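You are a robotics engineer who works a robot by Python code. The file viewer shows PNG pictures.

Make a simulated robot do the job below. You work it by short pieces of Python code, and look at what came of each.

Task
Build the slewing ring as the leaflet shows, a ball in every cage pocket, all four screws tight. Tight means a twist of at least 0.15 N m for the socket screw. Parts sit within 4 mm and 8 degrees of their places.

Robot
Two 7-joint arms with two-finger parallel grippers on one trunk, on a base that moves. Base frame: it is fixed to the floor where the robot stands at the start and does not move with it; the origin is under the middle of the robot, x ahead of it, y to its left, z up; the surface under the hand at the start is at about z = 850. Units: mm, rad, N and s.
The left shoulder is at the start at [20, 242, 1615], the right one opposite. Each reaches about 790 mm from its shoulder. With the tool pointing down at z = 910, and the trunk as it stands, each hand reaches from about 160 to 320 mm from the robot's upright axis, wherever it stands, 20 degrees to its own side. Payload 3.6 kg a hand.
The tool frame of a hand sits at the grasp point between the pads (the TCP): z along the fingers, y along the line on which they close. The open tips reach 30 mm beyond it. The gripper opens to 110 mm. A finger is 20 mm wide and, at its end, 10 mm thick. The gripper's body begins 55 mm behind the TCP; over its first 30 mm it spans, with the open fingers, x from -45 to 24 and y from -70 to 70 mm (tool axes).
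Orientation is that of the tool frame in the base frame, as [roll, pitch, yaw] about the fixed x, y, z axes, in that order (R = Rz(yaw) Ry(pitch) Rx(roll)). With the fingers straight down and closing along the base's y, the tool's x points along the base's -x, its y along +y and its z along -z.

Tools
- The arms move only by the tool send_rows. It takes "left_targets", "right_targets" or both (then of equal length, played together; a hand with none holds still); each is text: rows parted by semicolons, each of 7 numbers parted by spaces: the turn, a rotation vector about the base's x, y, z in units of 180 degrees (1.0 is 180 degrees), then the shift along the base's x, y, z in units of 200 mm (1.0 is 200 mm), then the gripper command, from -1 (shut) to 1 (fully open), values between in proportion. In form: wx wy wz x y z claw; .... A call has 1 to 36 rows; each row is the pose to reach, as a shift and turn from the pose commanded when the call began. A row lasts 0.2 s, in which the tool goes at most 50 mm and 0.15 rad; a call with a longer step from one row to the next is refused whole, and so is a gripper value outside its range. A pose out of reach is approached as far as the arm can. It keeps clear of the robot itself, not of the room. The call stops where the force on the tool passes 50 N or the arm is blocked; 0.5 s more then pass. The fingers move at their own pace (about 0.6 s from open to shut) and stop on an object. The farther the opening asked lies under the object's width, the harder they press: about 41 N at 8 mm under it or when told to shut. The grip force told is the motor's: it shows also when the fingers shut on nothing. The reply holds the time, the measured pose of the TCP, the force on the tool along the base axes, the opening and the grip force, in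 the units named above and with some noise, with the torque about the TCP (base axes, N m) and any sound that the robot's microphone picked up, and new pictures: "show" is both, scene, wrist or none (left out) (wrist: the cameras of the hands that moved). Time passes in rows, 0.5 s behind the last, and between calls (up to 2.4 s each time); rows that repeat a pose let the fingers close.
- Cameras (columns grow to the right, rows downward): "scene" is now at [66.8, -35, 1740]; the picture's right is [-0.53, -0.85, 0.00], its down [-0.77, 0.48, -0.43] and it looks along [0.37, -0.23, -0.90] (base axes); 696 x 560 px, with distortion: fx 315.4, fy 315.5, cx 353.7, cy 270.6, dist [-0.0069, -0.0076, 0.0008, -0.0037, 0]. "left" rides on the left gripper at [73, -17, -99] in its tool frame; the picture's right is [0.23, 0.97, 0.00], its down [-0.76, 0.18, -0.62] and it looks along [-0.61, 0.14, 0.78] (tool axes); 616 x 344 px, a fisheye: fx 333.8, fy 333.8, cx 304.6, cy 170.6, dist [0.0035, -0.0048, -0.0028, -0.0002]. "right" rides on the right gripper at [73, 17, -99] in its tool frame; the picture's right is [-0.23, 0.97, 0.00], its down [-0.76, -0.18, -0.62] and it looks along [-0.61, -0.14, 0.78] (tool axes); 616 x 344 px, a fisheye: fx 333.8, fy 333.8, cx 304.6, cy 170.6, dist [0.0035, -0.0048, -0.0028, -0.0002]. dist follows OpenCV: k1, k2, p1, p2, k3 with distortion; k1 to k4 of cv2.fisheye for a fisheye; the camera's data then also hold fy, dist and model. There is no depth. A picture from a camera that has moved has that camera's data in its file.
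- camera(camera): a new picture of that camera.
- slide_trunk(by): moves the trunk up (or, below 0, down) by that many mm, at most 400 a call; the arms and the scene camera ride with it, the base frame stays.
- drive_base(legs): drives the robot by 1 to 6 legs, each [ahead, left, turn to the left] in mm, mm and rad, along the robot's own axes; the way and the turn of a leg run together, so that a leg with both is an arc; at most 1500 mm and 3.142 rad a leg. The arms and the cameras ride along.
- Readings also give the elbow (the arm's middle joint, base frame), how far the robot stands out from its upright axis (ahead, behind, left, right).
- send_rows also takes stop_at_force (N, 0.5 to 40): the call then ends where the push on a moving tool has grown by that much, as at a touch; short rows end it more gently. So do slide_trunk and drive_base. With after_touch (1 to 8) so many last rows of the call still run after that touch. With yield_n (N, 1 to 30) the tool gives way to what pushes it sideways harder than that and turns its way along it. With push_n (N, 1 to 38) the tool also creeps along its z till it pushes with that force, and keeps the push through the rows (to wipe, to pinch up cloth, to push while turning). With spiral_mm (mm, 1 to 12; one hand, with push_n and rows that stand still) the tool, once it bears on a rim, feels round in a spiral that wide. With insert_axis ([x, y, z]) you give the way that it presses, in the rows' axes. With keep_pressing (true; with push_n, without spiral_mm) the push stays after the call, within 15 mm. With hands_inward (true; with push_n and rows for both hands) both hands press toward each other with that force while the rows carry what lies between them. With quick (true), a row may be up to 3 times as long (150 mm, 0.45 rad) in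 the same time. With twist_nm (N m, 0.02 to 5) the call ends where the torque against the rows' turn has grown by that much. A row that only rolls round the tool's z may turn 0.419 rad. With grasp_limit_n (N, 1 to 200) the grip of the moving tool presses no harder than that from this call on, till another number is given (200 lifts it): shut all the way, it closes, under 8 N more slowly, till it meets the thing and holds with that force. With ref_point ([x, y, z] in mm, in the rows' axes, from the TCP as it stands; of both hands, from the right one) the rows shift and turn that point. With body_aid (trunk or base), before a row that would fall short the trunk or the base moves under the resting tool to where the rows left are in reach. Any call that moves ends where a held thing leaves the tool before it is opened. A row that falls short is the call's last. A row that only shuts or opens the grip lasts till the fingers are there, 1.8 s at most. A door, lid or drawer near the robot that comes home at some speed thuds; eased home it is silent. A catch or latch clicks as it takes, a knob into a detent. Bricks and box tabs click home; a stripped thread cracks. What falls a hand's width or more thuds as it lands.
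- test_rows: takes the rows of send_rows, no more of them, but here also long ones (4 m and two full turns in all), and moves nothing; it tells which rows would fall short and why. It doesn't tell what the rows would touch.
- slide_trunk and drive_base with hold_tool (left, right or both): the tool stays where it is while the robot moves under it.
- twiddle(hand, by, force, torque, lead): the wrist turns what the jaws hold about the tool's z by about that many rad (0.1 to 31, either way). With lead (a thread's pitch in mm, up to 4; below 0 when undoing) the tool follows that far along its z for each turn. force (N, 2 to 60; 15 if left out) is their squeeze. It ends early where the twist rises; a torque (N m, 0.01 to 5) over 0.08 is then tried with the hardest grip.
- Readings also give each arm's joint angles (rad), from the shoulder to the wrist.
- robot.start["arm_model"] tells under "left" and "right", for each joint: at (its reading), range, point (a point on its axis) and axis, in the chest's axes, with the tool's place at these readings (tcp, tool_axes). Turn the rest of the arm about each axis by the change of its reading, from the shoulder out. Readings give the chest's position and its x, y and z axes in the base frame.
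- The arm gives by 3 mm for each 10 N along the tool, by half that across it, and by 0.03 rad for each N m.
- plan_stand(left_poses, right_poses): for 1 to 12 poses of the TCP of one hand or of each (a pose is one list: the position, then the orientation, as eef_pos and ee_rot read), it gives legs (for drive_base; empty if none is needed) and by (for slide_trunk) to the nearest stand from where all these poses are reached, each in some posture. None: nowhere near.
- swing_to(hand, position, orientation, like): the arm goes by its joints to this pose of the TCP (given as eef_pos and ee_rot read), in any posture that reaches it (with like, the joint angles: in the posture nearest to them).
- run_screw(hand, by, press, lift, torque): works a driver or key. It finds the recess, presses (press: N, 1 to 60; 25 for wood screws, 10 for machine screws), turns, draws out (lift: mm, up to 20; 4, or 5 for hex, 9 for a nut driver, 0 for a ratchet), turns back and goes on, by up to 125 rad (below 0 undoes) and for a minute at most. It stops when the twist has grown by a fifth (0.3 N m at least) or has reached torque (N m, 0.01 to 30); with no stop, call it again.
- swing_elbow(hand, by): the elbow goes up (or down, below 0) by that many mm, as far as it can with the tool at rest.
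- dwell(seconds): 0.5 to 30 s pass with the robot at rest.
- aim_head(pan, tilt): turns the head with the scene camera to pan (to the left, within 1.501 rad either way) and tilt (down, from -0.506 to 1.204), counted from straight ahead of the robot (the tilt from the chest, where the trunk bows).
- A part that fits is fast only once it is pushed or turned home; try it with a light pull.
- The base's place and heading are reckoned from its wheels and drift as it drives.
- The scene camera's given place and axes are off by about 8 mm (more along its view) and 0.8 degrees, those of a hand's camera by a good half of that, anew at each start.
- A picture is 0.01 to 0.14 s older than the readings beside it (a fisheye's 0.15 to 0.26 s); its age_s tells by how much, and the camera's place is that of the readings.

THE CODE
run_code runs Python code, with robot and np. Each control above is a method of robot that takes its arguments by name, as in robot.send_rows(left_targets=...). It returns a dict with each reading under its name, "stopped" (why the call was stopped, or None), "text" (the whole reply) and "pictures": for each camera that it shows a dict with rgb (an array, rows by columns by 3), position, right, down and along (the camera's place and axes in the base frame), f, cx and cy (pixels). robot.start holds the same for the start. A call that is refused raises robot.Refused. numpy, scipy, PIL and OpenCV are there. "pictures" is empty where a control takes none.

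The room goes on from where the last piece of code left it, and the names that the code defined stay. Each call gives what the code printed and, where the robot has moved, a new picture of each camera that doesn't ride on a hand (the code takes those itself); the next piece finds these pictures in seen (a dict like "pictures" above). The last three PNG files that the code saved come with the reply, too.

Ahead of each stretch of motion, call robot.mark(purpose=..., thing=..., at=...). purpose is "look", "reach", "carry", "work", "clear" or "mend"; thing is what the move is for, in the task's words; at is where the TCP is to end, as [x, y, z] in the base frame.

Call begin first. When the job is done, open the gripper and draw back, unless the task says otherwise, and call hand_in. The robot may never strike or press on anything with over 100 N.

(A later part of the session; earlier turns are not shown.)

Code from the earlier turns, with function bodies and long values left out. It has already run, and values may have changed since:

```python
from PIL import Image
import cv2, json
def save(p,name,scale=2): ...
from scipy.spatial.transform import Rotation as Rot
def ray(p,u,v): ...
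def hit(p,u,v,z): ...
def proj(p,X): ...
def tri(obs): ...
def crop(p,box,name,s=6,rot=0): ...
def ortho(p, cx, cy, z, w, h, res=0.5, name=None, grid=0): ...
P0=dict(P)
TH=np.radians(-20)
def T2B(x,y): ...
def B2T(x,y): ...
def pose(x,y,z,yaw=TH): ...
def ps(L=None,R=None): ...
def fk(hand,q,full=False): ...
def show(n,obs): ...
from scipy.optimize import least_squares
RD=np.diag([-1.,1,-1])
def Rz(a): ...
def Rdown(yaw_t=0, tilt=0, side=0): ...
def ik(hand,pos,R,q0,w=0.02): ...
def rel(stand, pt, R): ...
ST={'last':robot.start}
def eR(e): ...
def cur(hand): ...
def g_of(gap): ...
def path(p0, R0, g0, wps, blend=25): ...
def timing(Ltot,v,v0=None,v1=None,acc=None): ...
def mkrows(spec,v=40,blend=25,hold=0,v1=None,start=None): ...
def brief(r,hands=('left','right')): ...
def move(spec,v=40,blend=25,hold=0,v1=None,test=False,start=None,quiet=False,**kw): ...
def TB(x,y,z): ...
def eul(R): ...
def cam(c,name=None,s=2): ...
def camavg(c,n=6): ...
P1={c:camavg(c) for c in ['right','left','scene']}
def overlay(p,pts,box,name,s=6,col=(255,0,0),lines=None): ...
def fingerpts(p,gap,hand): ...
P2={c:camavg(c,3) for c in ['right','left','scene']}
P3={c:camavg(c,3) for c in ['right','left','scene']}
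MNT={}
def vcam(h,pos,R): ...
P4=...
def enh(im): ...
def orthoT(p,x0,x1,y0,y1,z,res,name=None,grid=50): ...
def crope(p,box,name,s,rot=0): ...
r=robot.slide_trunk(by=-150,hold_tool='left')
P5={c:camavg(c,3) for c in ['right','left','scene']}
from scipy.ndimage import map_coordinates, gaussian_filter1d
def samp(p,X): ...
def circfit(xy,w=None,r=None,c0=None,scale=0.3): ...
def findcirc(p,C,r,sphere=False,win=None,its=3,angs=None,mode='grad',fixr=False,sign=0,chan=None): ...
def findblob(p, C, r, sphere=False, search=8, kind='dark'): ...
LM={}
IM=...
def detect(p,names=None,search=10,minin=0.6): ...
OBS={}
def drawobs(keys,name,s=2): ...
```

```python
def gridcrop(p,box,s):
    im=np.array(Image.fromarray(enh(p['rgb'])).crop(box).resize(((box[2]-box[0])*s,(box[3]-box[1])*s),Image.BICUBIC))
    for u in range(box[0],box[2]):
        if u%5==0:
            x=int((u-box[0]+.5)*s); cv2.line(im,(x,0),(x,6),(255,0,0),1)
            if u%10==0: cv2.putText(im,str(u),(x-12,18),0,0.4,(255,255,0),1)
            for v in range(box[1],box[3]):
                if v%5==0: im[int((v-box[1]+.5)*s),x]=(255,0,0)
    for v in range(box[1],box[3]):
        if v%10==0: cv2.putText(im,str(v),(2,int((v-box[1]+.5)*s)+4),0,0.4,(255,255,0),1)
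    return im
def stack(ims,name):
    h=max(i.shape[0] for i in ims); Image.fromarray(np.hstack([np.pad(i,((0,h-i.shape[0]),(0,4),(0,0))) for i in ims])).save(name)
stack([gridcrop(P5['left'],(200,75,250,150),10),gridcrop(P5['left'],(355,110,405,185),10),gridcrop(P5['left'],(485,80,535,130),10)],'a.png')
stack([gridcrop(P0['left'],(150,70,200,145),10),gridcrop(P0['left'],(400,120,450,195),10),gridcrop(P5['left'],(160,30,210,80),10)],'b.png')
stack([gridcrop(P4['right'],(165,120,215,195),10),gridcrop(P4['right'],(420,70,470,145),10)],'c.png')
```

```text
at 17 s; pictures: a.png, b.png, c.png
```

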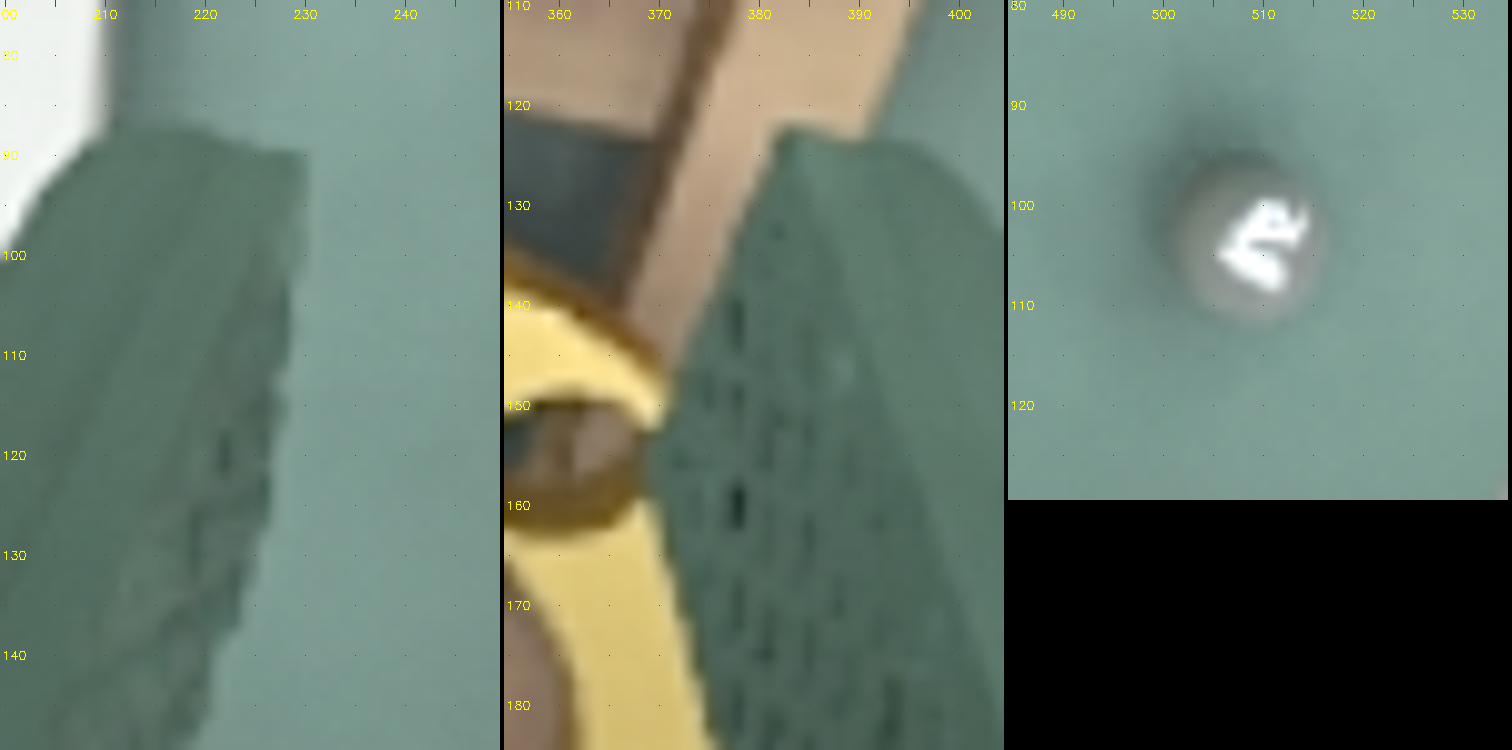

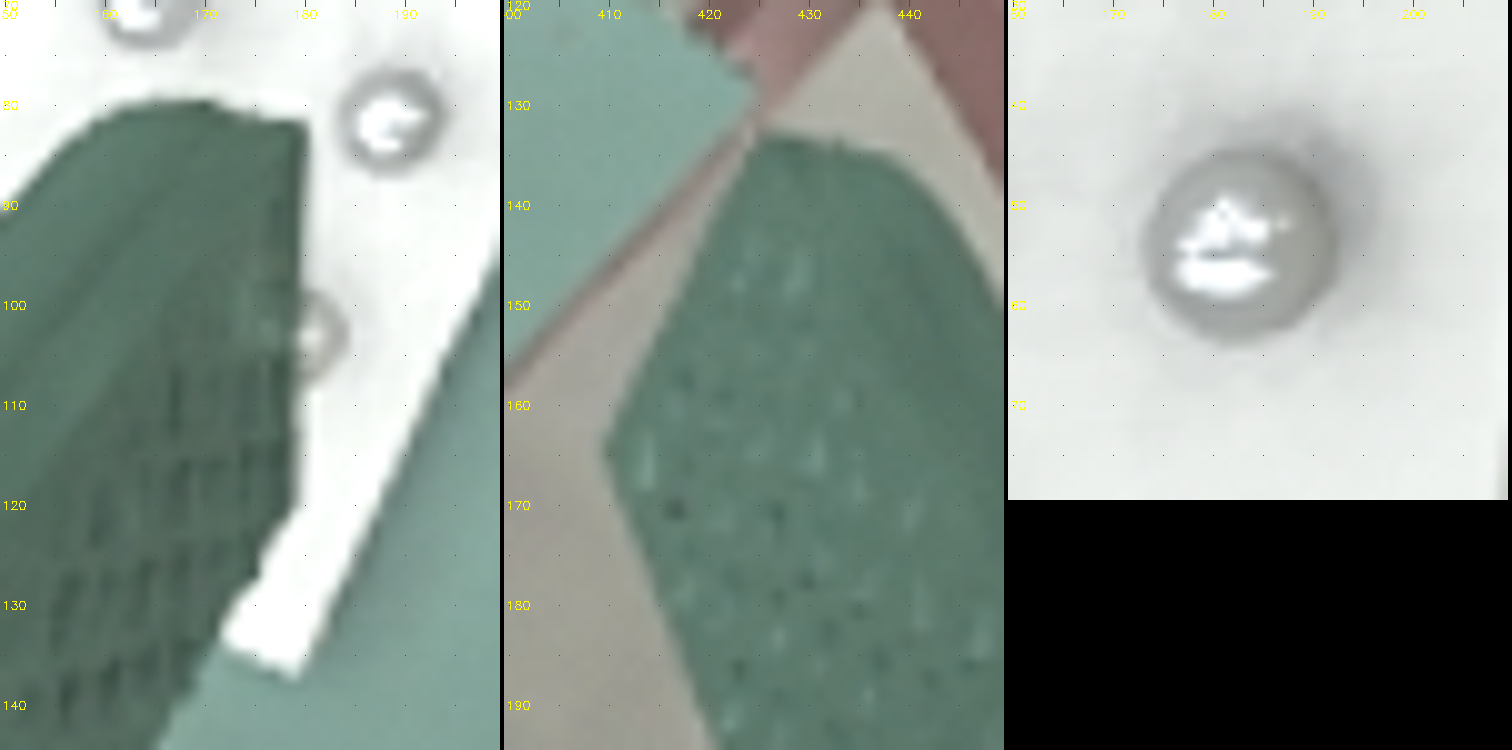

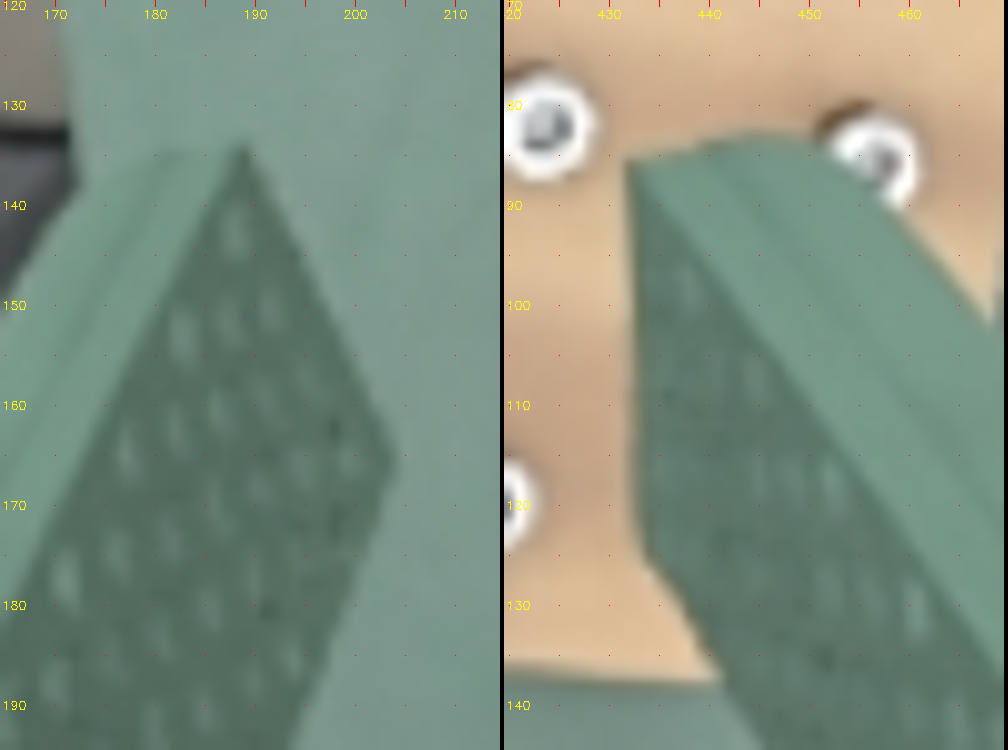

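```python
FING={'left':[(65.9,-1,1,230.2,89.7),(65.9,1,1,381.8,122.0),(65.9,1,-1,368.6,156),(110.1,-1,1,180.4,81.6),(110.1,-1,-1,179.2,120.5),(110.1,1,1,424.9,132.6),(110.1,1,-1,409.7,164.5)],
      'right':[(109.9,-1,1,189.0,133.8),(109.9,-1,-1,204.2,165.7),(109.9,1,1,431.6,85.5),(109.9,1,-1,433.0,124.2)]}
# nominal mounts from readings vs camera data
MLOG={'left':[],'right':[]}
def logm(h,p):
    t,R=p['tool']; C=np.stack([p['right'],p['down'],p['along']],1)
    MLOG[h].append(np.r_[R.T@(p['position']-t),Rot.from_matrix(R.T@C@MNT[h][1].T).as_rotvec()])
for PP in [P0,P1,P2,P3,P4,P5]:
    for h in ['left','right']:
        if h in PP: logm(h,PP[h])
for h in MLOG: print(h,np.round(MLOG[h],4),np.round(np.mean(MLOG[h],0),4))
for k in ['S1','S2','S4','S5']:
    for n in list(OBS[k]):
        if n[0]=='b': del OBS[k][n]
for k,ns in {'L0':['th0'],'R0':['b2','b3','b6','cB5','bB'],'L1':['b4','cB5'],'L3':['b6','b7'],'S1':['th0','th3','h2'],'S5':['h1','cB2'],'R4':['cap2','bF'],'R5':['cap0','cap2'],'S4':['cB1','cB2','cB3'],'S2':['cB1']}.items():
    for n in ns: OBS[k].pop(n,None)
def pert(p,d):
    q=dict(p); C=np.stack([p['right'],p['down'],p['along']],1); q['position']=p['position']+C@d[:3]
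    C=C@Rot.from_rotvec(d[3:6]).as_matrix(); q['right'],q['down'],q['along']=C.T; return q
def se2(p,s,c=np.array([209.,-152,0])):
    q=dict(p); R=Rz(s[2]); q['position']=R@(p['position']-c)+c+[s[0],s[1],0]
    for k in ['right','down','along']: q[k]=R@p[k]
    return q
CAL={'left':np.zeros(6),'right':np.zeros(6),'scene':np.zeros(6)}; DRIFT={}; FG=np.array([10.,30.,0.])
NOISY={'L1':5,'R1':3,'L2':2,'S2':2}
WSTAND=1
def BA(verbose=True,keys=None):
    from scipy.sparse import lil_matrix
    keys=keys or [k for k in IM if len(OBS.get(k,{}))]
    names=[n for n in LM if sum(n in OBS[k] for k in keys)>=2]
    stands=sorted({IM[k][2] for k in keys}-{WSTAND})
    x0=np.concatenate([CAL['left'],CAL['right'],CAL['scene'],FG]+[DRIFT.get(s,np.zeros(3)) for s in stands]+[np.zeros(6) for k in keys]+[LM[n][0] for n in names])
    o1=21; o2=o1+3*len(stands); o3=o2+6*len(keys); hi={'left':0,'right':6,'scene':12}
    groups={}
    for n in names:
        g=n.rstrip('0123456789')
        if g!=n: groups.setdefault(g,[]).append(names.index(n))
    def camk(x,i,k):
        p,h,st=IM[k]; q=pert(pert(p,x[o2+6*i:o2+6*i+6]),x[hi[h]:hi[h]+6])
        if st!=WSTAND: j=stands.index(st); q=se2(q,x[o1+3*j:o1+3*j+3])
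        return q
    idx={k:[j for j,n in enumerate(names) if n in OBS[k]] for k in keys}
    UV={k:np.array([OBS[k][names[j]] for j in idx[k]]).reshape(-1,2) for k in keys}
    def f(x,det=False):
        X=x[o3:].reshape(-1,3); res=[]; D={}
        for i,k in enumerate(keys):
            e=proj(camk(x,i,k),X[idx[k]])-UV[k] if idx[k] else np.zeros((0,2)); D[k]=e
            e=e/0.25; nn=np.linalg.norm(e,axis=1,keepdims=True); res.append((e*np.sqrt(4*np.log1p(nn**2/4))/np.maximum(nn,1e-9)).ravel())
            s=NOISY.get(k,1); res.append(x[o2+6*i:o2+6*i+6]/(s*np.array([.15]*3+[.0004]*3)))
        for h in ['left','right']:
            q=pert(vcam(h,np.zeros(3),np.eye(3)),x[hi[h]:hi[h]+6]); F=np.array(FING[h])
            e=proj(q,np.stack([F[:,2]*x[18],F[:,1]*(F[:,0]/2+x[20]),np.full(len(F),x[19])],1))-F[:,3:]; D['f'+h]=e; res.append(e.ravel()/0.7)
            res.append(x[hi[h]:hi[h]+6]/np.array([3]*3+[.005]*3))
        res.append(x[12:18]/np.array([5,5,8]+[.009]*3)); res.append((x[18:21]-[10,30,0])/[1,.5,.5])
        for j,s in enumerate(stands): res.append(x[o1+3*j:o1+3*j+3]/[8,8,.015])
        for g,js in groups.items(): res.append((X[js,2]-X[js,2].mean())/0.2)
        return D if det else np.concatenate(res)
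    sc=np.concatenate([[1,1,1,.002,.002,.002]*3,[1,1,1],[1,1,.002]*len(stands),[.2,.2,.2,.0005,.0005,.0005]*len(keys),[1,1,1]*len(names)])
    s=least_squares(f,x0,x_scale=sc,method='trf',max_nfev=25); x=s.x
    for h in hi: CAL[h]=x[hi[h]:hi[h]+6].copy()
    FG[:]=x[18:21]
    for j,st in enumerate(stands): DRIFT[st]=x[o1+3*j:o1+3*j+3].copy()
    for j,n in enumerate(names): LM[n]=(x[o3+3*j:o3+3*j+3].copy(),)+LM[n][1:]
    cov=np.linalg.inv(s.jac.T@s.jac); sd=np.sqrt(np.diag(cov))
    if verbose:
        for h in hi: print(h,np.round(CAL[h][:3],2),np.round(CAL[h][3:],4),'sd',np.round(sd[hi[h]:hi[h]+3],2),np.round(sd[hi[h]+3:hi[h]+6],4))
        print('FG',np.round(FG,2),'drift',DRIFT)
        D=f(x,True)
        for k,e in D.items():
            if len(e): print(k,len(e),'med %.2f max %.2f'%(np.median(np.linalg.norm(e,axis=1)),np.linalg.norm(e,axis=1).max()), np.round(x[o2+6*keys.index(k):o2+6*keys.index(k)+6]*[1,1,1,1e3,1e3,1e3],2) if k in keys else '')
        for g,js in groups.items():
            X=x[o3:].reshape(-1,3)[js]; print(g,len(js),'mean T',np.round(B2T(*X.mean(0)[:2]),2),'z',round(X[:,2].mean(),2),'sd',np.round(sd[o3+3*js[0]:o3+3*js[0]+3],2))
def cc(p,h,st=None):
    q=pert(p,CAL[h])
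    if st is not None and st!=WSTAND: q=se2(q,DRIFT[st])
    return q
import time; t0=time.time(); BA(); print(time.time()-t0)
```

```text
left [[ 7.088840e+01 -1.788350e+01 -9.948700e+01  1.300000e-03 -2.200000e-03
  -1.100000e-03]
 [ 7.292800e+01 -1.573710e+01 -9.924930e+01 -7.000000e-04 -3.000000e-04
   4.000000e-03]
 [ 7.185050e+01 -1.692710e+01 -1.003798e+02 -1.800000e-03  1.300000e-03
  -5.000000e-04]
 [ 7.168930e+01 -1.622250e+01 -1.000840e+02 -2.100000e-03  1.100000e-03
   1.100000e-03]
 [ 7.404660e+01 -1.584150e+01 -1.009744e+02  6.000000e-04 -3.000000e-04
   1.400000e-03]] [ 7.228060e+01 -1.652230e+01 -1.000349e+02 -5.000000e-04 -1.000000e-04
  1.000000e-03]
right [[ 7.047120e+01  1.775280e+01 -1.005811e+02 -5.000000e-04  1.200000e-03
   7.000000e-04]
 [ 7.123520e+01  1.904450e+01 -9.924390e+01  2.700000e-03 -2.000000e-04
  -3.000000e-04]
 [ 7.127830e+01  1.834850e+01 -9.913360e+01  2.500000e-03 -2.300000e-03
   4.000000e-04]
 [ 7.317150e+01  1.968680e+01 -9.862900e+01  1.200000e-03  2.000000e-04
  -1.800000e-03]
 [ 7.237200e+01  1.724360e+01 -9.992210e+01  3.000000e-04 -3.000000e-04
  -5.000000e-04]
 [ 7.151130e+01  1.830920e+01 -9.855700e+01 -8.000000e-04 -1.300000e-03
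  -6.000000e-04]] [ 7.16732e+01  1.83976e+01 -9.93444e+01  9.00000e-04 -5.00000e-04
 -3.00000e-04]
left [ 0.61 -2.35  2.98] [0.0011 0.0002 0.0004] sd [0.22 0.37 0.84] [0.0012 0.001  0.0009]
right [-2.49 -3.15  0.89] [ 0.001  -0.0002 -0.0037] sd [0.25 0.41 0.82] [0.0017 0.001  0.0008]
scene [ 5.8   9.12 -3.38] [ 0.0096  0.0175 -0.0071] sd [1.14 1.09 0.99] [0.0013 0.0014 0.001 ]
FG [ 9.64 29.79  0.43] drift {0: array([-3.34896861e+00,  1.80324380e+00,  9.68358496e-04])}
L0 24 med 0.12 max 0.34 [ 0.08  0.08 -0.1  -0.27  0.12 -0.08]
R0 19 med 0.07 max 0.16 [-0.01  0.01 -0.03  0.01  0.04 -0.05]
S1 18 med 0.18 max 0.40 [ 0.04 -0.02  0.03  0.17  0.31  0.12]
L1 16 med 0.11 max 0.23 [-0.25  0.32  0.04 -0.67  0.2  -1.05]
R1 8 med 0.06 max 0.17 [-0.08  0.02  0.05 -0.08 -0.48 -0.  ]
L2 18 med 0.09 max 0.24 [ 0.06 -0.13  0.03  0.44  0.06  0.95]
S2 5 med 0.12 max 0.15 [ 0.02  0.05 -0.02 -0.34  0.06 -0.19]
L3 12 med 0.13 max 0.21 [-0.03 -0.33  0.08  0.68 -0.02 -0.03]
S4 9 med 0.08 max 0.12 [-0.    0.01 -0.   -0.06 -0.02 -0.07]
R4 6 med 0.09 max 0.15 [-0.01  0.01  0.02 -0.02 -0.11  0.04]
L5 13 med 0.08 max 0.22 [-0.04  0.25  0.04 -0.47 -0.11 -0.07]
S5 13 med 0.13 max 0.41 [-0.03  0.01 -0.03 -0.01 -0.28 -0.02]
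R5 2 med 0.14 max 0.21 [ 0.02  0.01 -0.03 -0.02  0.1   0.05]
fleft 7 med 0.47 max 0.70 
fright 4 med 0.46 max 1.02 
cA 6 mean T [492.31 181.05] z 870.71 sd [0.56 0.29 0.93]
cB 6 mean T [641.55 182.  ] z 870.97 sd [0.71 0.34 0.93]
h 4 mean T [ 520.82 -208.94] z 883.72 sd [0.49 0.4  0.87]
th 4 mean T [518.39   1.01] z 856.76 sd [0.52 0.32 0.89]
cap 3 mean T [792.98  35.82] z 872.8 sd [1.   0.58 1.01]
b 8 mean T [518.41   1.16] z 863.94 sd [0.51 0.38 0.9 ]
21.903650283813477
at 17 s; pictures: none, as the robot has not moved
```

```python
def C_(k): p,h,st=IM[k]; return cc(p,h,st)
def edges(p,C,r,win,angs=None,sign=0,chan=None,thr=2.0):
    A=np.radians(np.arange(0,360,4) if angs is None else angs); C=np.array(C,float)
    mmpp=np.linalg.norm(C-p['position'])/p['f']; t=np.linspace(-win,win,41)+r; dt=t[1]-t[0]
    dirs=np.stack([np.cos(A),np.sin(A),0*A],1); X=C+dirs[:,None,:]*t[None,:,None]
    v,ok=samp(p,X.reshape(-1,3)); v=v.reshape(len(A),41,3); ok=ok.reshape(len(A),41).all(1)
    if chan is not None: v=(v@np.array(chan,float))[:,:,None]
    g=gaussian_filter1d(v,max(0.5*mmpp/dt,0.7),axis=1,order=1,mode='nearest')/dt*mmpp
    G=np.linalg.norm(g,axis=2) if sign==0 else sign*g.mean(2)
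    j=G[:,2:-2].argmax(1)+2; i=np.arange(len(A)); den=G[i,j-1]-2*G[i,j]+G[i,j+1]
    off=np.clip(0.5*(G[i,j-1]-G[i,j+1])/np.where(np.abs(den)>1e-9,den,-1),-1,1); ok&=(j>2)&(j<38)&(G[i,j]>thr)
    E=(C+dirs*(t[j]+off*dt)[:,None])[ok]; d=E-p['position']; return d/np.linalg.norm(d,axis=1,keepdims=True)
def fitring(cams,C,r,win=4,fix=(),angs=None,its=3,label='',**kw):
    a=np.r_[C,r].astype(float); free=[i for i,n in enumerate('xyzr') if n not in fix]
    for it in range(its):
        E=[(p,edges(p,a[:3],a[3],win if it==0 else max(win/2**it,1.5),angs,**kw)) for p in cams]
        def f(b):
            c=a.copy(); c[free]=b; o=[]
            for p,d in E:
                X=p['position']+d*((c[2]-p['position'][2])/d[:,2])[:,None]; o.append(np.linalg.norm(X[:,:2]-c[:2],axis=1)-c[3])
            return np.concatenate(o)
        s=least_squares(f,a[free],loss='cauchy',f_scale=0.3); a[free]=s.x
    e=f(s.x)
    if label is not None: print(label,'T',np.round(B2T(*a[:2]),2),'z %.2f r %.2f'%(a[2],a[3]),'n',len(e),'inl %.2f'%(np.abs(e)<0.5).mean())
    return a
def ring(C,r,n=120): A=np.linspace(0,2*np.pi,n,endpoint=False); return np.array(C)+r*np.stack([np.cos(A),np.sin(A),0*A],1)
HC=TB(520.8,-208.9,883.7); cs=[C_(k) for k in ['R0','L0','R4','S5','L2']]
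ho=fitring(cs,HC,83,3,fix='z',label='hous outer'); hb=fitring(cs,HC,62,3,fix='z',label='hous bore')
hf=fitring(cs,[*HC[:2],856],35,4,label='floor hole'); hf2=fitring(cs,[*HC[:2],856],62,3,label='floor outer',fix='xy')
cs=[C_(k) for k in ['R0','L0','L2','L3','L5']]
ca=fitring(cs,TB(492.3,181,870.8),60,3,label='cageA outer',fix='z'); cai=fitring(cs,TB(492.3,181,870.8),36,3,label='cageA inner',fix='z')
cb=fitring(cs,TB(641.5,182,870.8),60,3,label='cageB outer',fix='z'); cbi=fitring(cs,TB(641.5,182,870.8),36,3,label='cageB inner',fix='z')
for n in LM: print(n,np.round(B2T(*LM[n][0][:2]),1),round(LM[n][0][2],1),end='; ')
cs=[C_(k) for k in ['R1','S5','S4','L2','S1']]
co=fitring(cs,TB(810,36,872.8),83,6,fix='z',label='\ncap outer'); ci=fitring(cs,co[:3],35,4,fix='z',label='cap inner')
o1=overlay(C_('R0'),np.vstack([ring(a[:3],a[3]) for a in [ho,hb,hf,hf2]]),(170,0,335,150),'a.png',6)
o2=overlay(C_('L5'),np.vstack([ring(a[:3],a[3]) for a in [ca,cai,cb,cbi]]+[ring(cb[:3]-[0,0,6],cb[3])]),(250,0,460,240),'b.png',5)
o3=overlay(C_('S5'),np.vstack([ring(a[:3],a[3]) for a in [co,ci]]+[ring([*co[:2],849],co[3])]),(0,200,230,360),'c.png',6)
```

```text
hous outer T [ 520.64 -209.02] z 883.70 r 83.02 n 351 inl 0.67
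hous bore T [ 520.49 -209.12] z 883.70 r 61.49 n 365 inl 0.73
floor hole T [ 520.83 -208.85] z 856.84 r 34.28 n 371 inl 0.90
floor outer T [ 520.8 -208.9] z 857.22 r 61.44 n 293 inl 0.72
cageA outer T [492.11 180.73] z 870.80 r 59.40 n 342 inl 0.76
cageA inner T [492.07 180.79] z 870.80 r 36.99 n 358 inl 0.81
cageB outer T [641.32 181.91] z 870.80 r 59.46 n 407 inl 0.67
cageB inner T [641.01 181.75] z 870.80 r 36.82 n 393 inl 0.69
cA0 [533.6 205.5] 870.7; cB0 [683.1 206.4] 871.0; cA1 [491.8 229. ] 870.7; cB1 [641.1 230. ] 871.0; cA2 [450.6 204.4] 870.7; cB2 [599.7 205.5] 871.0; cA3 [451.  156.7] 870.7; cB3 [600.  157.5] 870.9; cA4 [492.7 133.2] 870.7; cB4 [642.  134.1] 871.0; cA5 [534.1 157.5] 870.7; cB5 [683.4 158.4] 871.0; h0 [ 571.4 -157.6] 883.8; th0 [578.2  41.4] 856.8; cap0 [859.3  73.4] 872.8; h1 [ 469.3 -158.3] 883.7; th1 [457.9  40.4] 856.7; cap1 [757.2  67.8] 872.8; h2 [ 470.3 -260.4] 883.6; th2 [458.8 -39.3] 856.7; cap2 [762.5 -33.7] 872.8; h3 [ 572.3 -259.5] 883.7; th3 [578.7 -38.5] 856.8; cap3 [858. -20.] 875.0; b0 [458.4   0.6] 863.9; b1 [498.8 -38.9] 863.9; b2 [498.3   1.1] 864.0; b3 [498.1  40.9] 863.9; b4 [538.9 -38.7] 863.9; b5 [538.4   1.4] 863.9; b6 [538.2  41.2] 864.0; b7 [578.3   1.7] 864.0; bA [403. 281.] 857.5; bB [518. 335.] 857.5; bF [975. 245.] 857.5; 
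cap outer T [810.3   30.67] z 872.80 r 84.06 n 228 inl 0.72
cap inner T [809.91  27.32] z 872.80 r 33.71 n 215 inl 0.73
at 17 s; pictures: a.png, b.png, c.png
```

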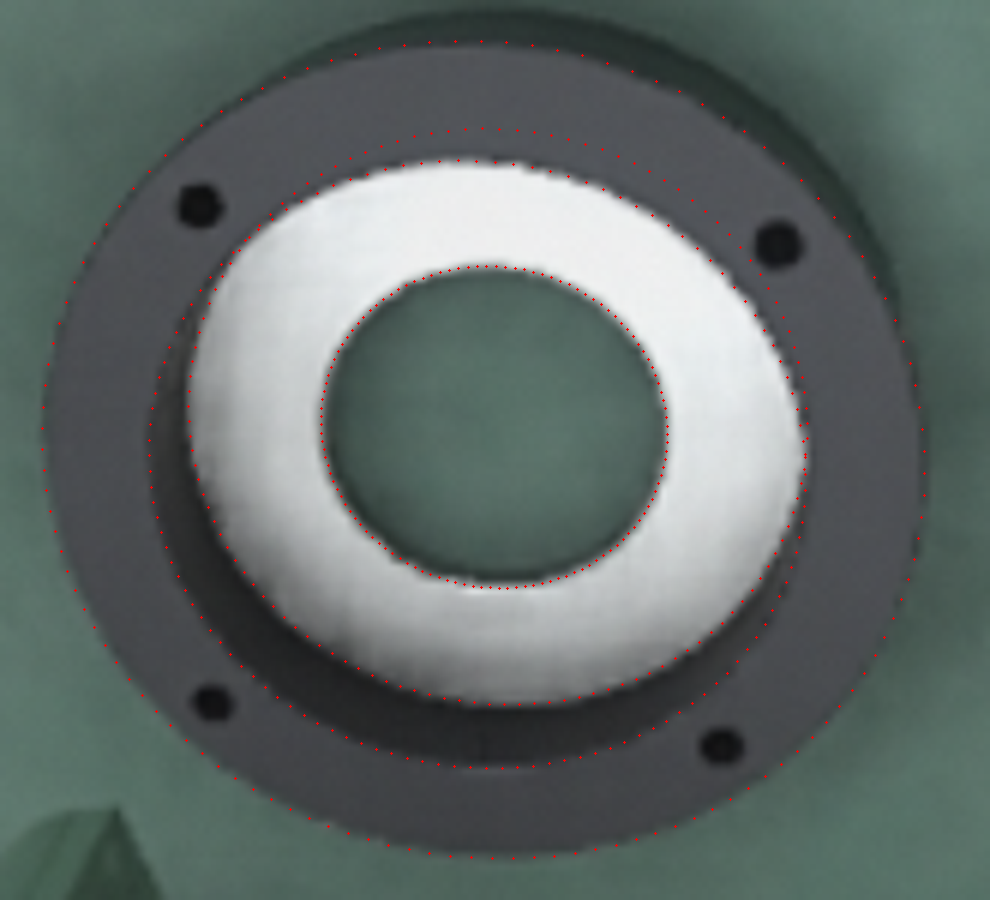

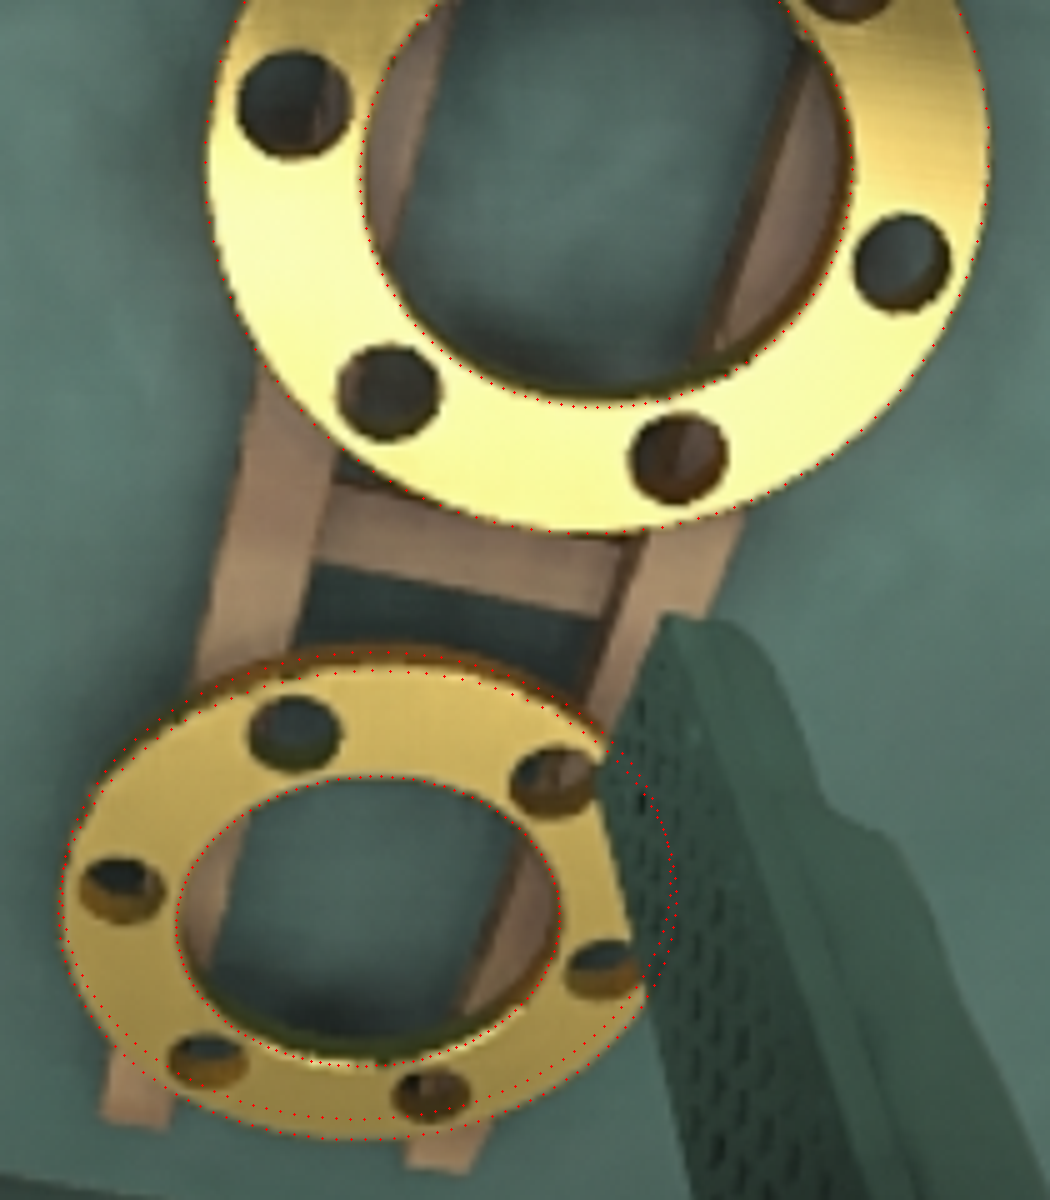

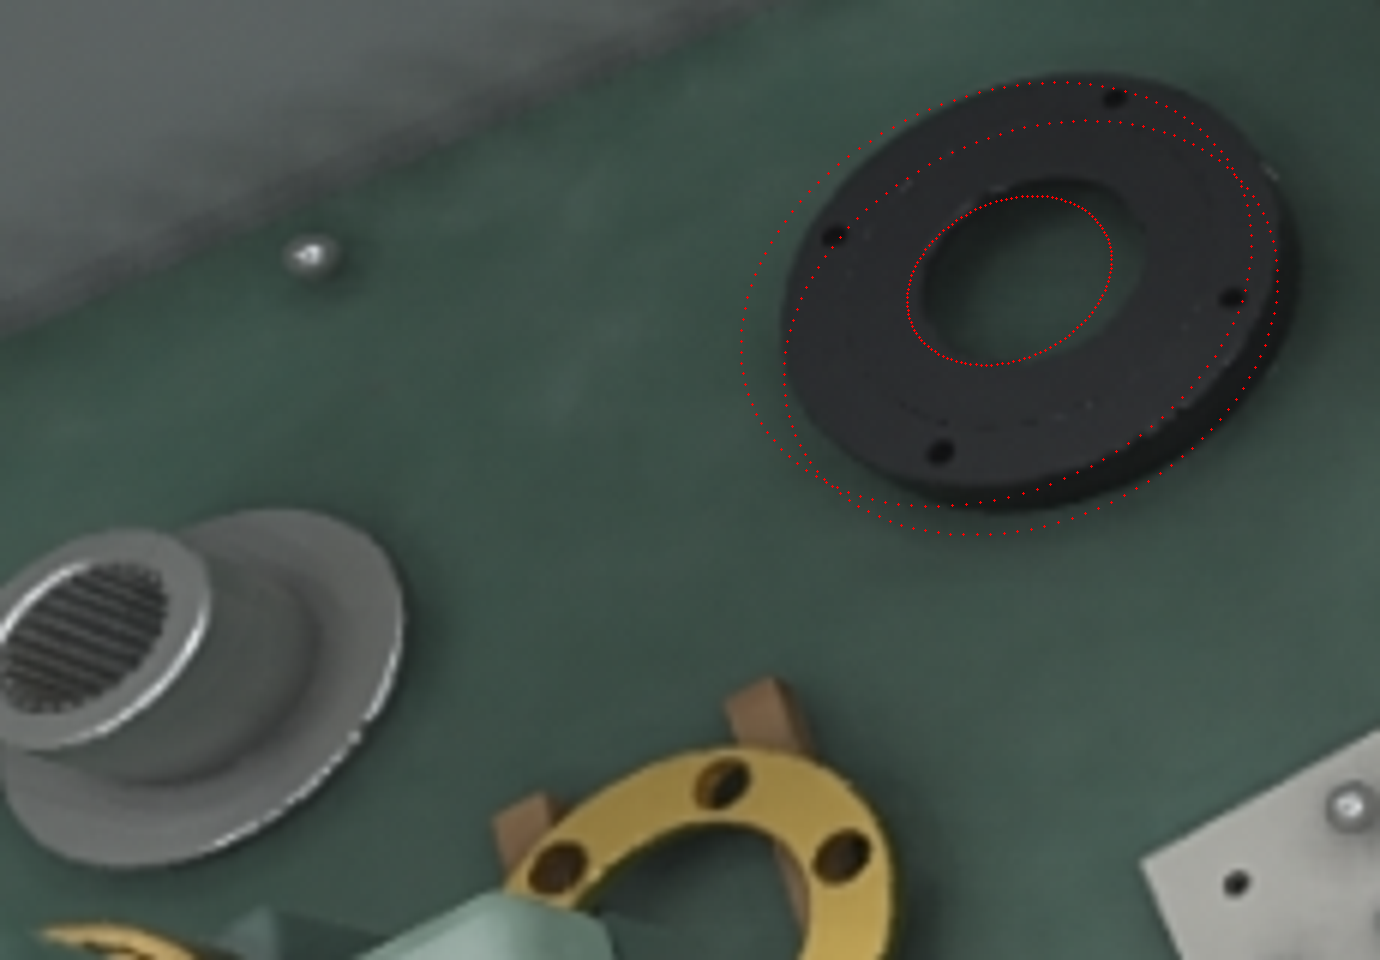

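```python
cs=[C_(k) for k in ['R1','S5','S4','S1']]
CAPC=TB(810.9,19.8,872.8)
co=fitring(cs,CAPC,83,2.5,fix='z',label='cap outer'); ci=fitring(cs,CAPC,35,3,fix='z',label='cap inner')
X,e=tri([(C_('L2'),360,212.5),(C_('R1'),528,90.5),(C_('S4'),62.5,317.5)]); print(B2T(*X[:2]),X[2],e)
cs=[C_(k) for k in ['R1','S5','S4','S1','L2']]
ht=fitring(cs,X,22,4,label='hub bore'); ht2=fitring(cs,ht[:3],32,3,label='hub top outer',fix='xyz')
hfl=fitring(cs,[*ht[:2],855],58,4,label='flange')
rs=[ring(a[:3],a[3]) for a in [co,ci,ht,ht2,hfl]]+[ring([*co[:2],849],co[3]),ring([*ci[:2],862],ci[3]),ring([*ht[:2],855],ht2[3])]
overlay(C_('R1'),np.vstack(rs),(385,25,555,110),'a.png',8)
overlay(C_('S5'),np.vstack(rs),(0,200,230,360),'b.png',6)
overlay(C_('L2'),np.vstack(rs),(310,160,400,240),'c.png',10)
```

```text
cap outer T [810.14  19.56] z 872.80 r 82.89 n 348 inl 0.89
cap inner T [810.18  19.63] z 872.80 r 36.59 n 330 inl 0.86
[814.48642164 297.65851068] 896.3870030149818 [array([ 0.1, -0. ]), array([-0.1,  0.1]), array([0.1, 0.1])]
hub bore T [814.81 297.37] z 897.11 r 23.11 n 435 inl 0.91
hub top outer T [814.81 297.37] z 897.11 r 34.39 n 384 inl 0.76
flange T [814.05 296.87] z 856.05 r 60.20 n 386 inl 0.89
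at 17 s; pictures: a.png, b.png, c.png
```

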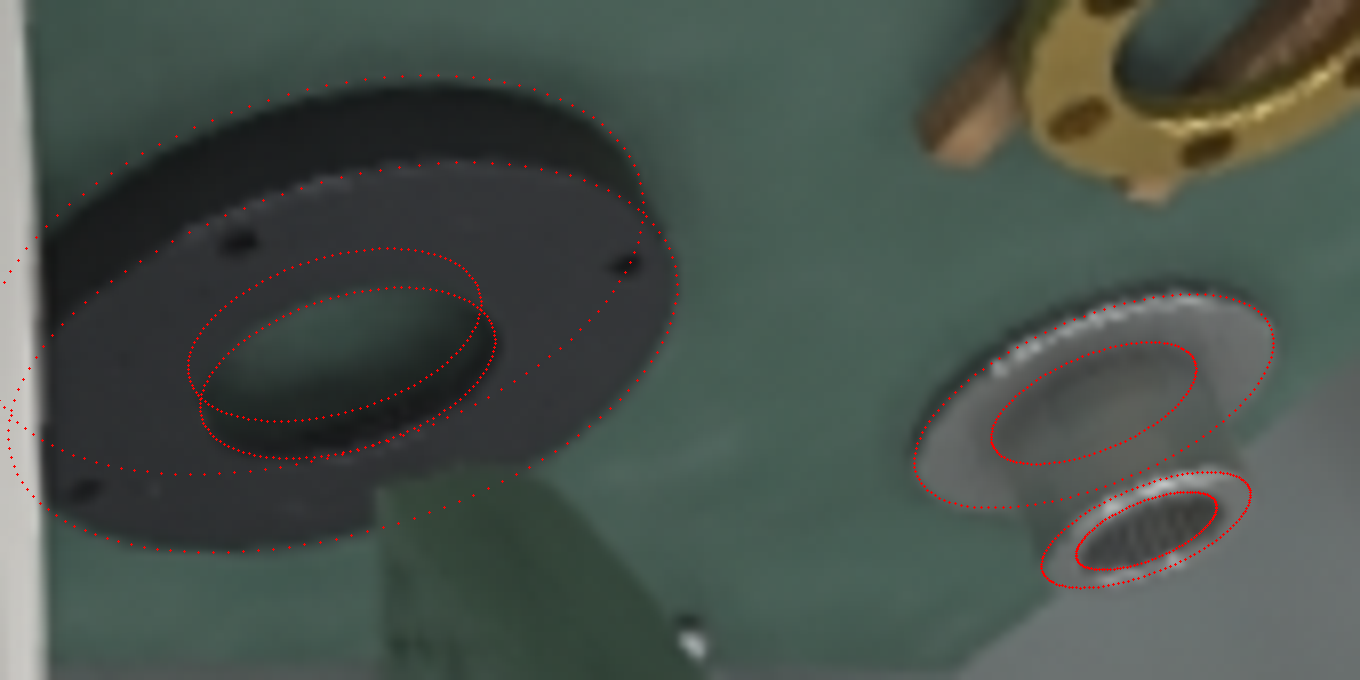

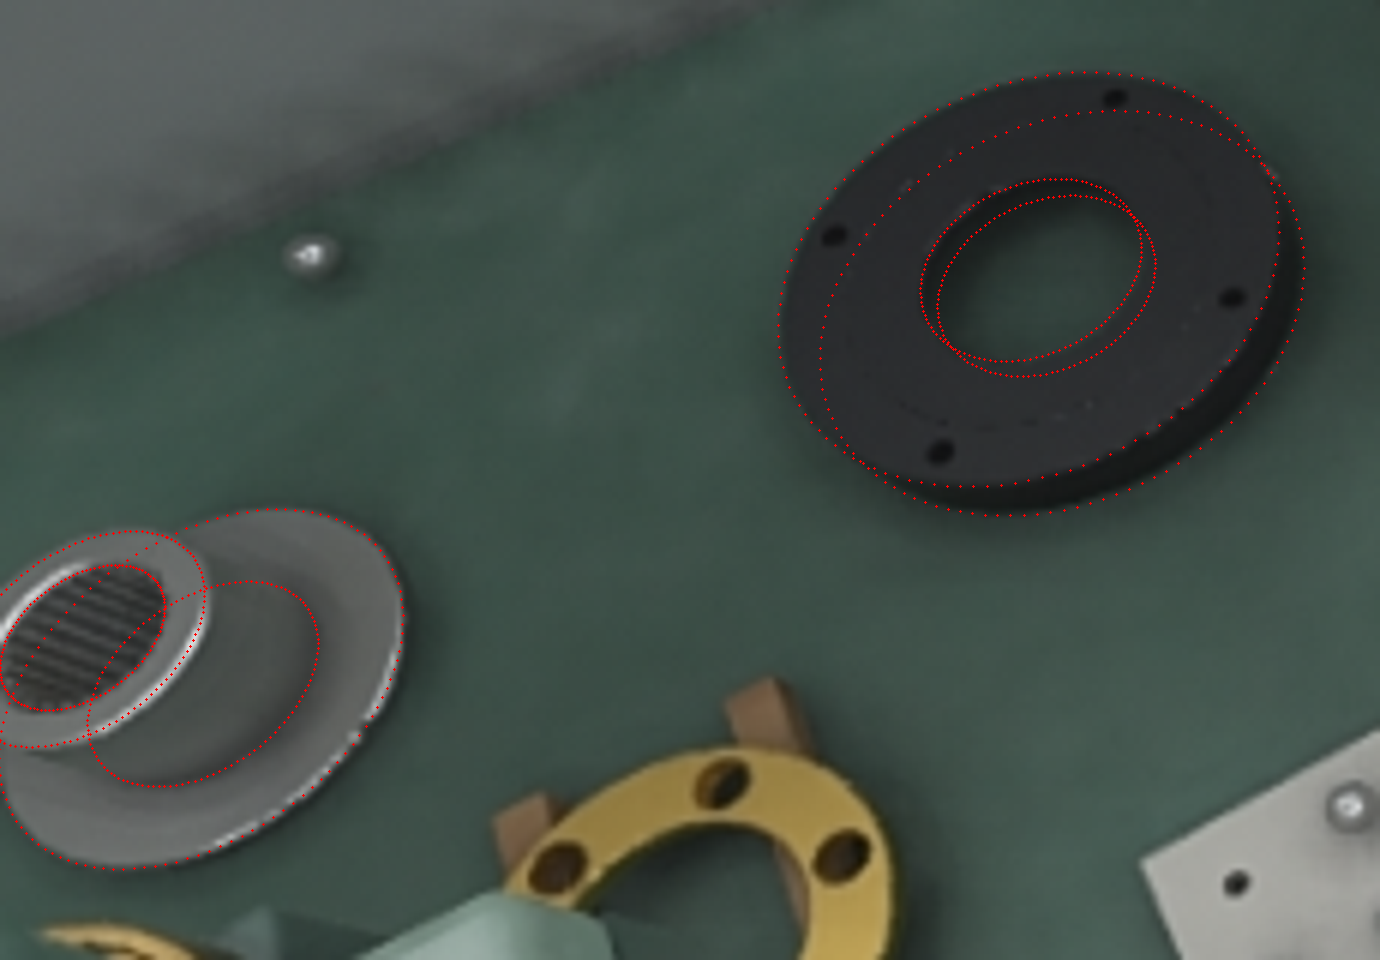

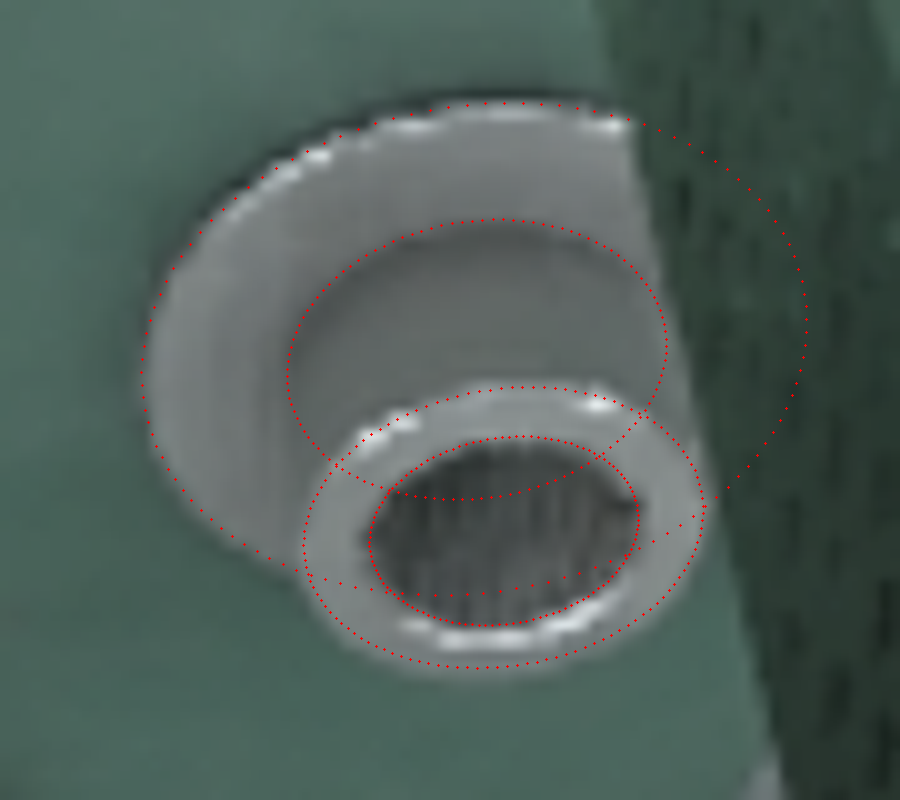

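```python
def toolpose(p,h):
    t,M=MNT[h]; C=np.stack([p['right'],p['down'],p['along']],1); R=Rot.from_matrix(C@M.T).as_matrix(); return p['position']-R@t,R
def toolplane(p,h,x,y0,y1,z0,z1,res=0.1):
    q=pert(vcam(h,np.zeros(3),np.eye(3)),CAL[h]); q['rgb']=p['rgb']
    Y,Z=np.meshgrid(np.arange(y0,y1,res),np.arange(z0,z1,res))
    uv=proj(q,np.stack([np.full(Y.size,x),Y.ravel(),Z.ravel()],1)).astype(np.float32)
    im=cv2.remap(enh(p['rgb']),uv[:,0].reshape(Y.shape),uv[:,1].reshape(Y.shape),cv2.INTER_CUBIC)
    for y in range(int(np.ceil(y0/5)*5),int(y1),5):
        cv2.putText(im,str(y),(int((y-y0)/res)-10,12),0,0.35,(255,255,0),1)
        for z in range(int(np.ceil(z0/5)*5),int(z1),5): cv2.circle(im,(int((y-y0)/res),int((z-z0)/res)),1,(255,0,0),-1)
    for z in range(int(np.ceil(z0/5)*5),int(z1),5): cv2.putText(im,str(z),(0,int((z-z0)/res)+4),0,0.35,(255,255,0),1)
    return im
stack([toolplane(P0['left'],'left',9.7,-85,-45,-45,40),toolplane(P0['left'],'left',9.7,45,85,-45,40),toolplane(P4['right'],'right',9.7,45,85,-45,40)],'a.png')
crope(P5['scene'],(520,130,600,225),'b.png',10)
```

```text
at 17 s; pictures: a.png, b.png
```

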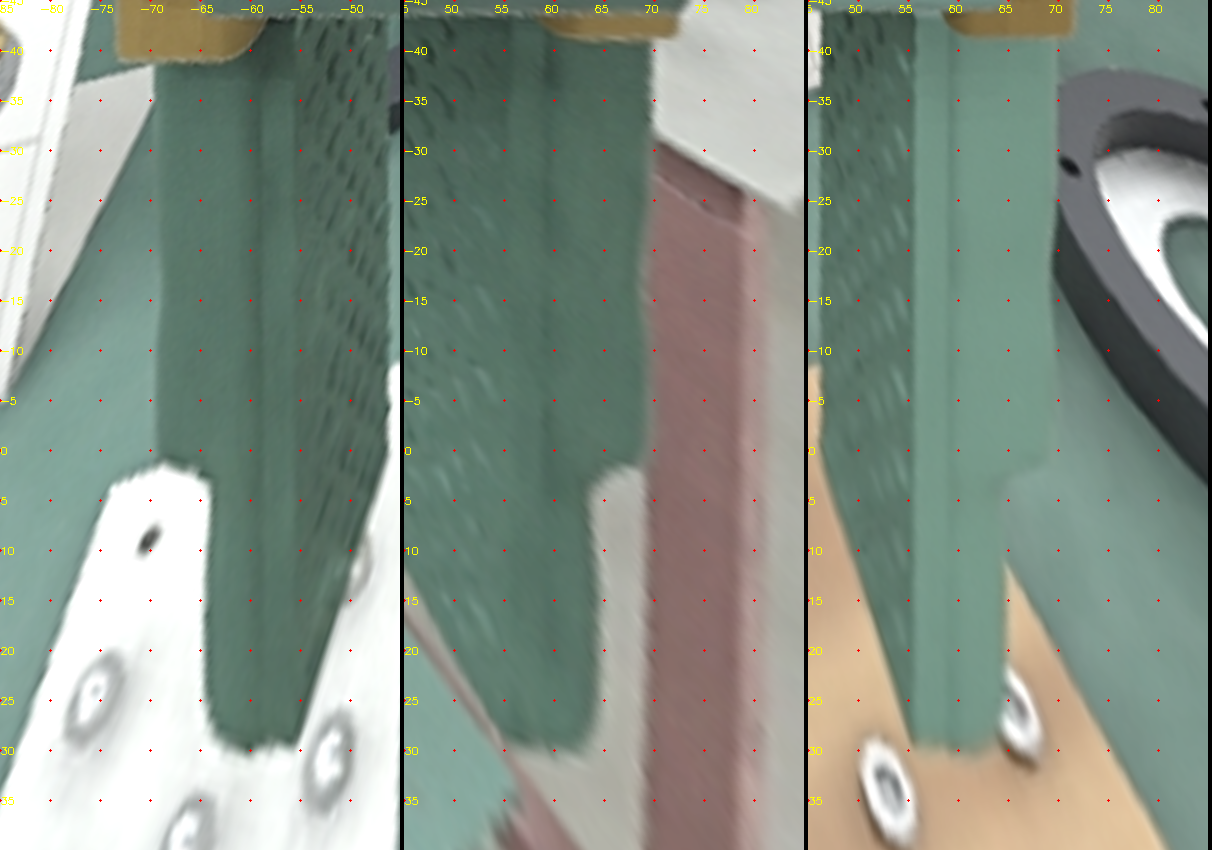

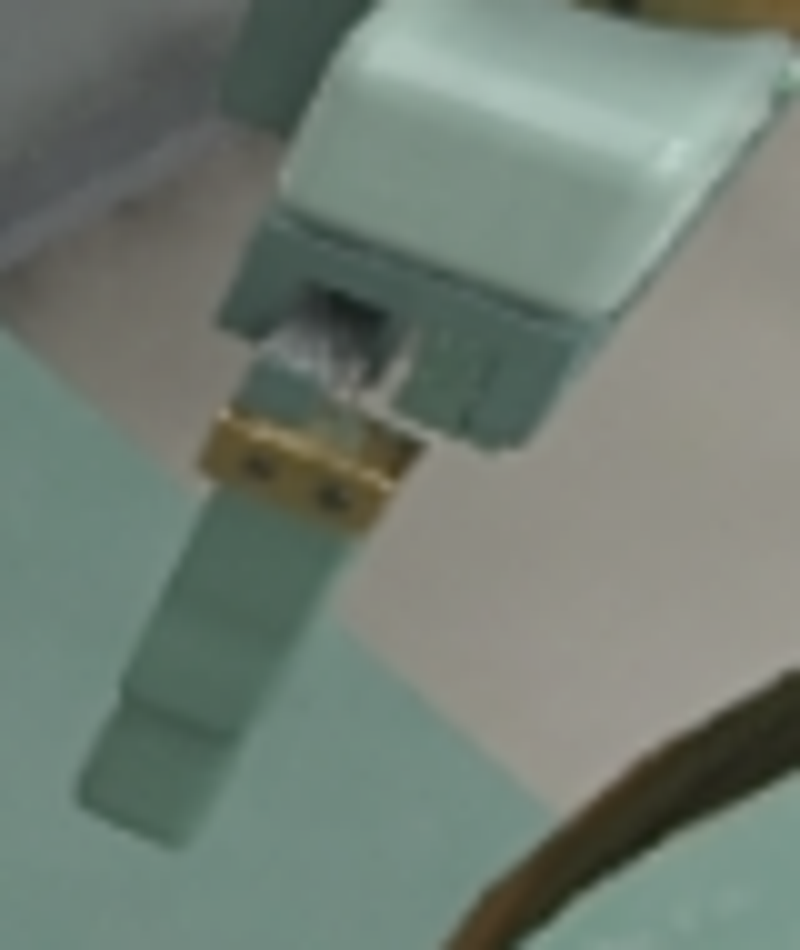

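```python
def cam(c,name=None,s=2):
    p=robot.camera(camera=c)['pictures'][c]
    if c!='scene':
        r=ST['last']; p['tool']=(np.array(r[c+'_eef_pos'],float),eR(r[c+'_ee_rot']))
    if name: save(p,name,s)
    return p
def cur(h): return toolpose(robot.camera(camera=h)['pictures'][h],h)
def where(h):
    t,R=cur(h); e=Rot.from_matrix(Rz(-TH)@R@RD.T).as_euler('ZYX',degrees=True)
    print(h,'TCP T',np.round(B2T(*t[:2]),2),'z %.2f'%t[2],'yaw/pitch/roll',np.round(e,2)); return t,R
def mark(purpose,thing,at): robot.mark(purpose=purpose,thing=thing,at=[float(x) for x in at])
where('left')
cA=TB(492.2,180.9,893.4)
spec={'left':[(cA+[0,0,45],Rdown(),g_of(40)),(cA,Rdown(),g_of(40))]}
t=move(spec,test=True,v=30)
if 'every row' in t['text']:
    mark('reach','lower cage',cA); move(spec,v=30,v1=5,hold=1); where('left')
    p=camavg('left',2); save(p,'left.png'); IM['L6']=(p,'left',1); logm('left',p)
```

```text
left TCP T [511.35 134.98] z 1015.17 yaw/pitch/roll [-0.62 -0.36 -0.3 ]
7 rows: every row is in reach
left pos [524.3   1.1 893.9] T [492.3 180.4] rot [-3.138, 0.0, 2.791] F [0.3, -0.4, 0.3] M [0.01, 0.01, 0.02] gap 41.0 gf 0.1 q [0.426, 1.075, -1.18, 2.262, 1.213, -1.641, 1.662]
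t 18.8 stopped None chest [227.1, -159.7, 1318.2] ["left joints allow a turn about the tool's z of: [4.712, -1.396]"]
left TCP T [491.51 180.14] z 893.52 yaw/pitch/roll [-0.15 -0.01 -0.3 ]
at 19 s; pictures: scene, left.png
```

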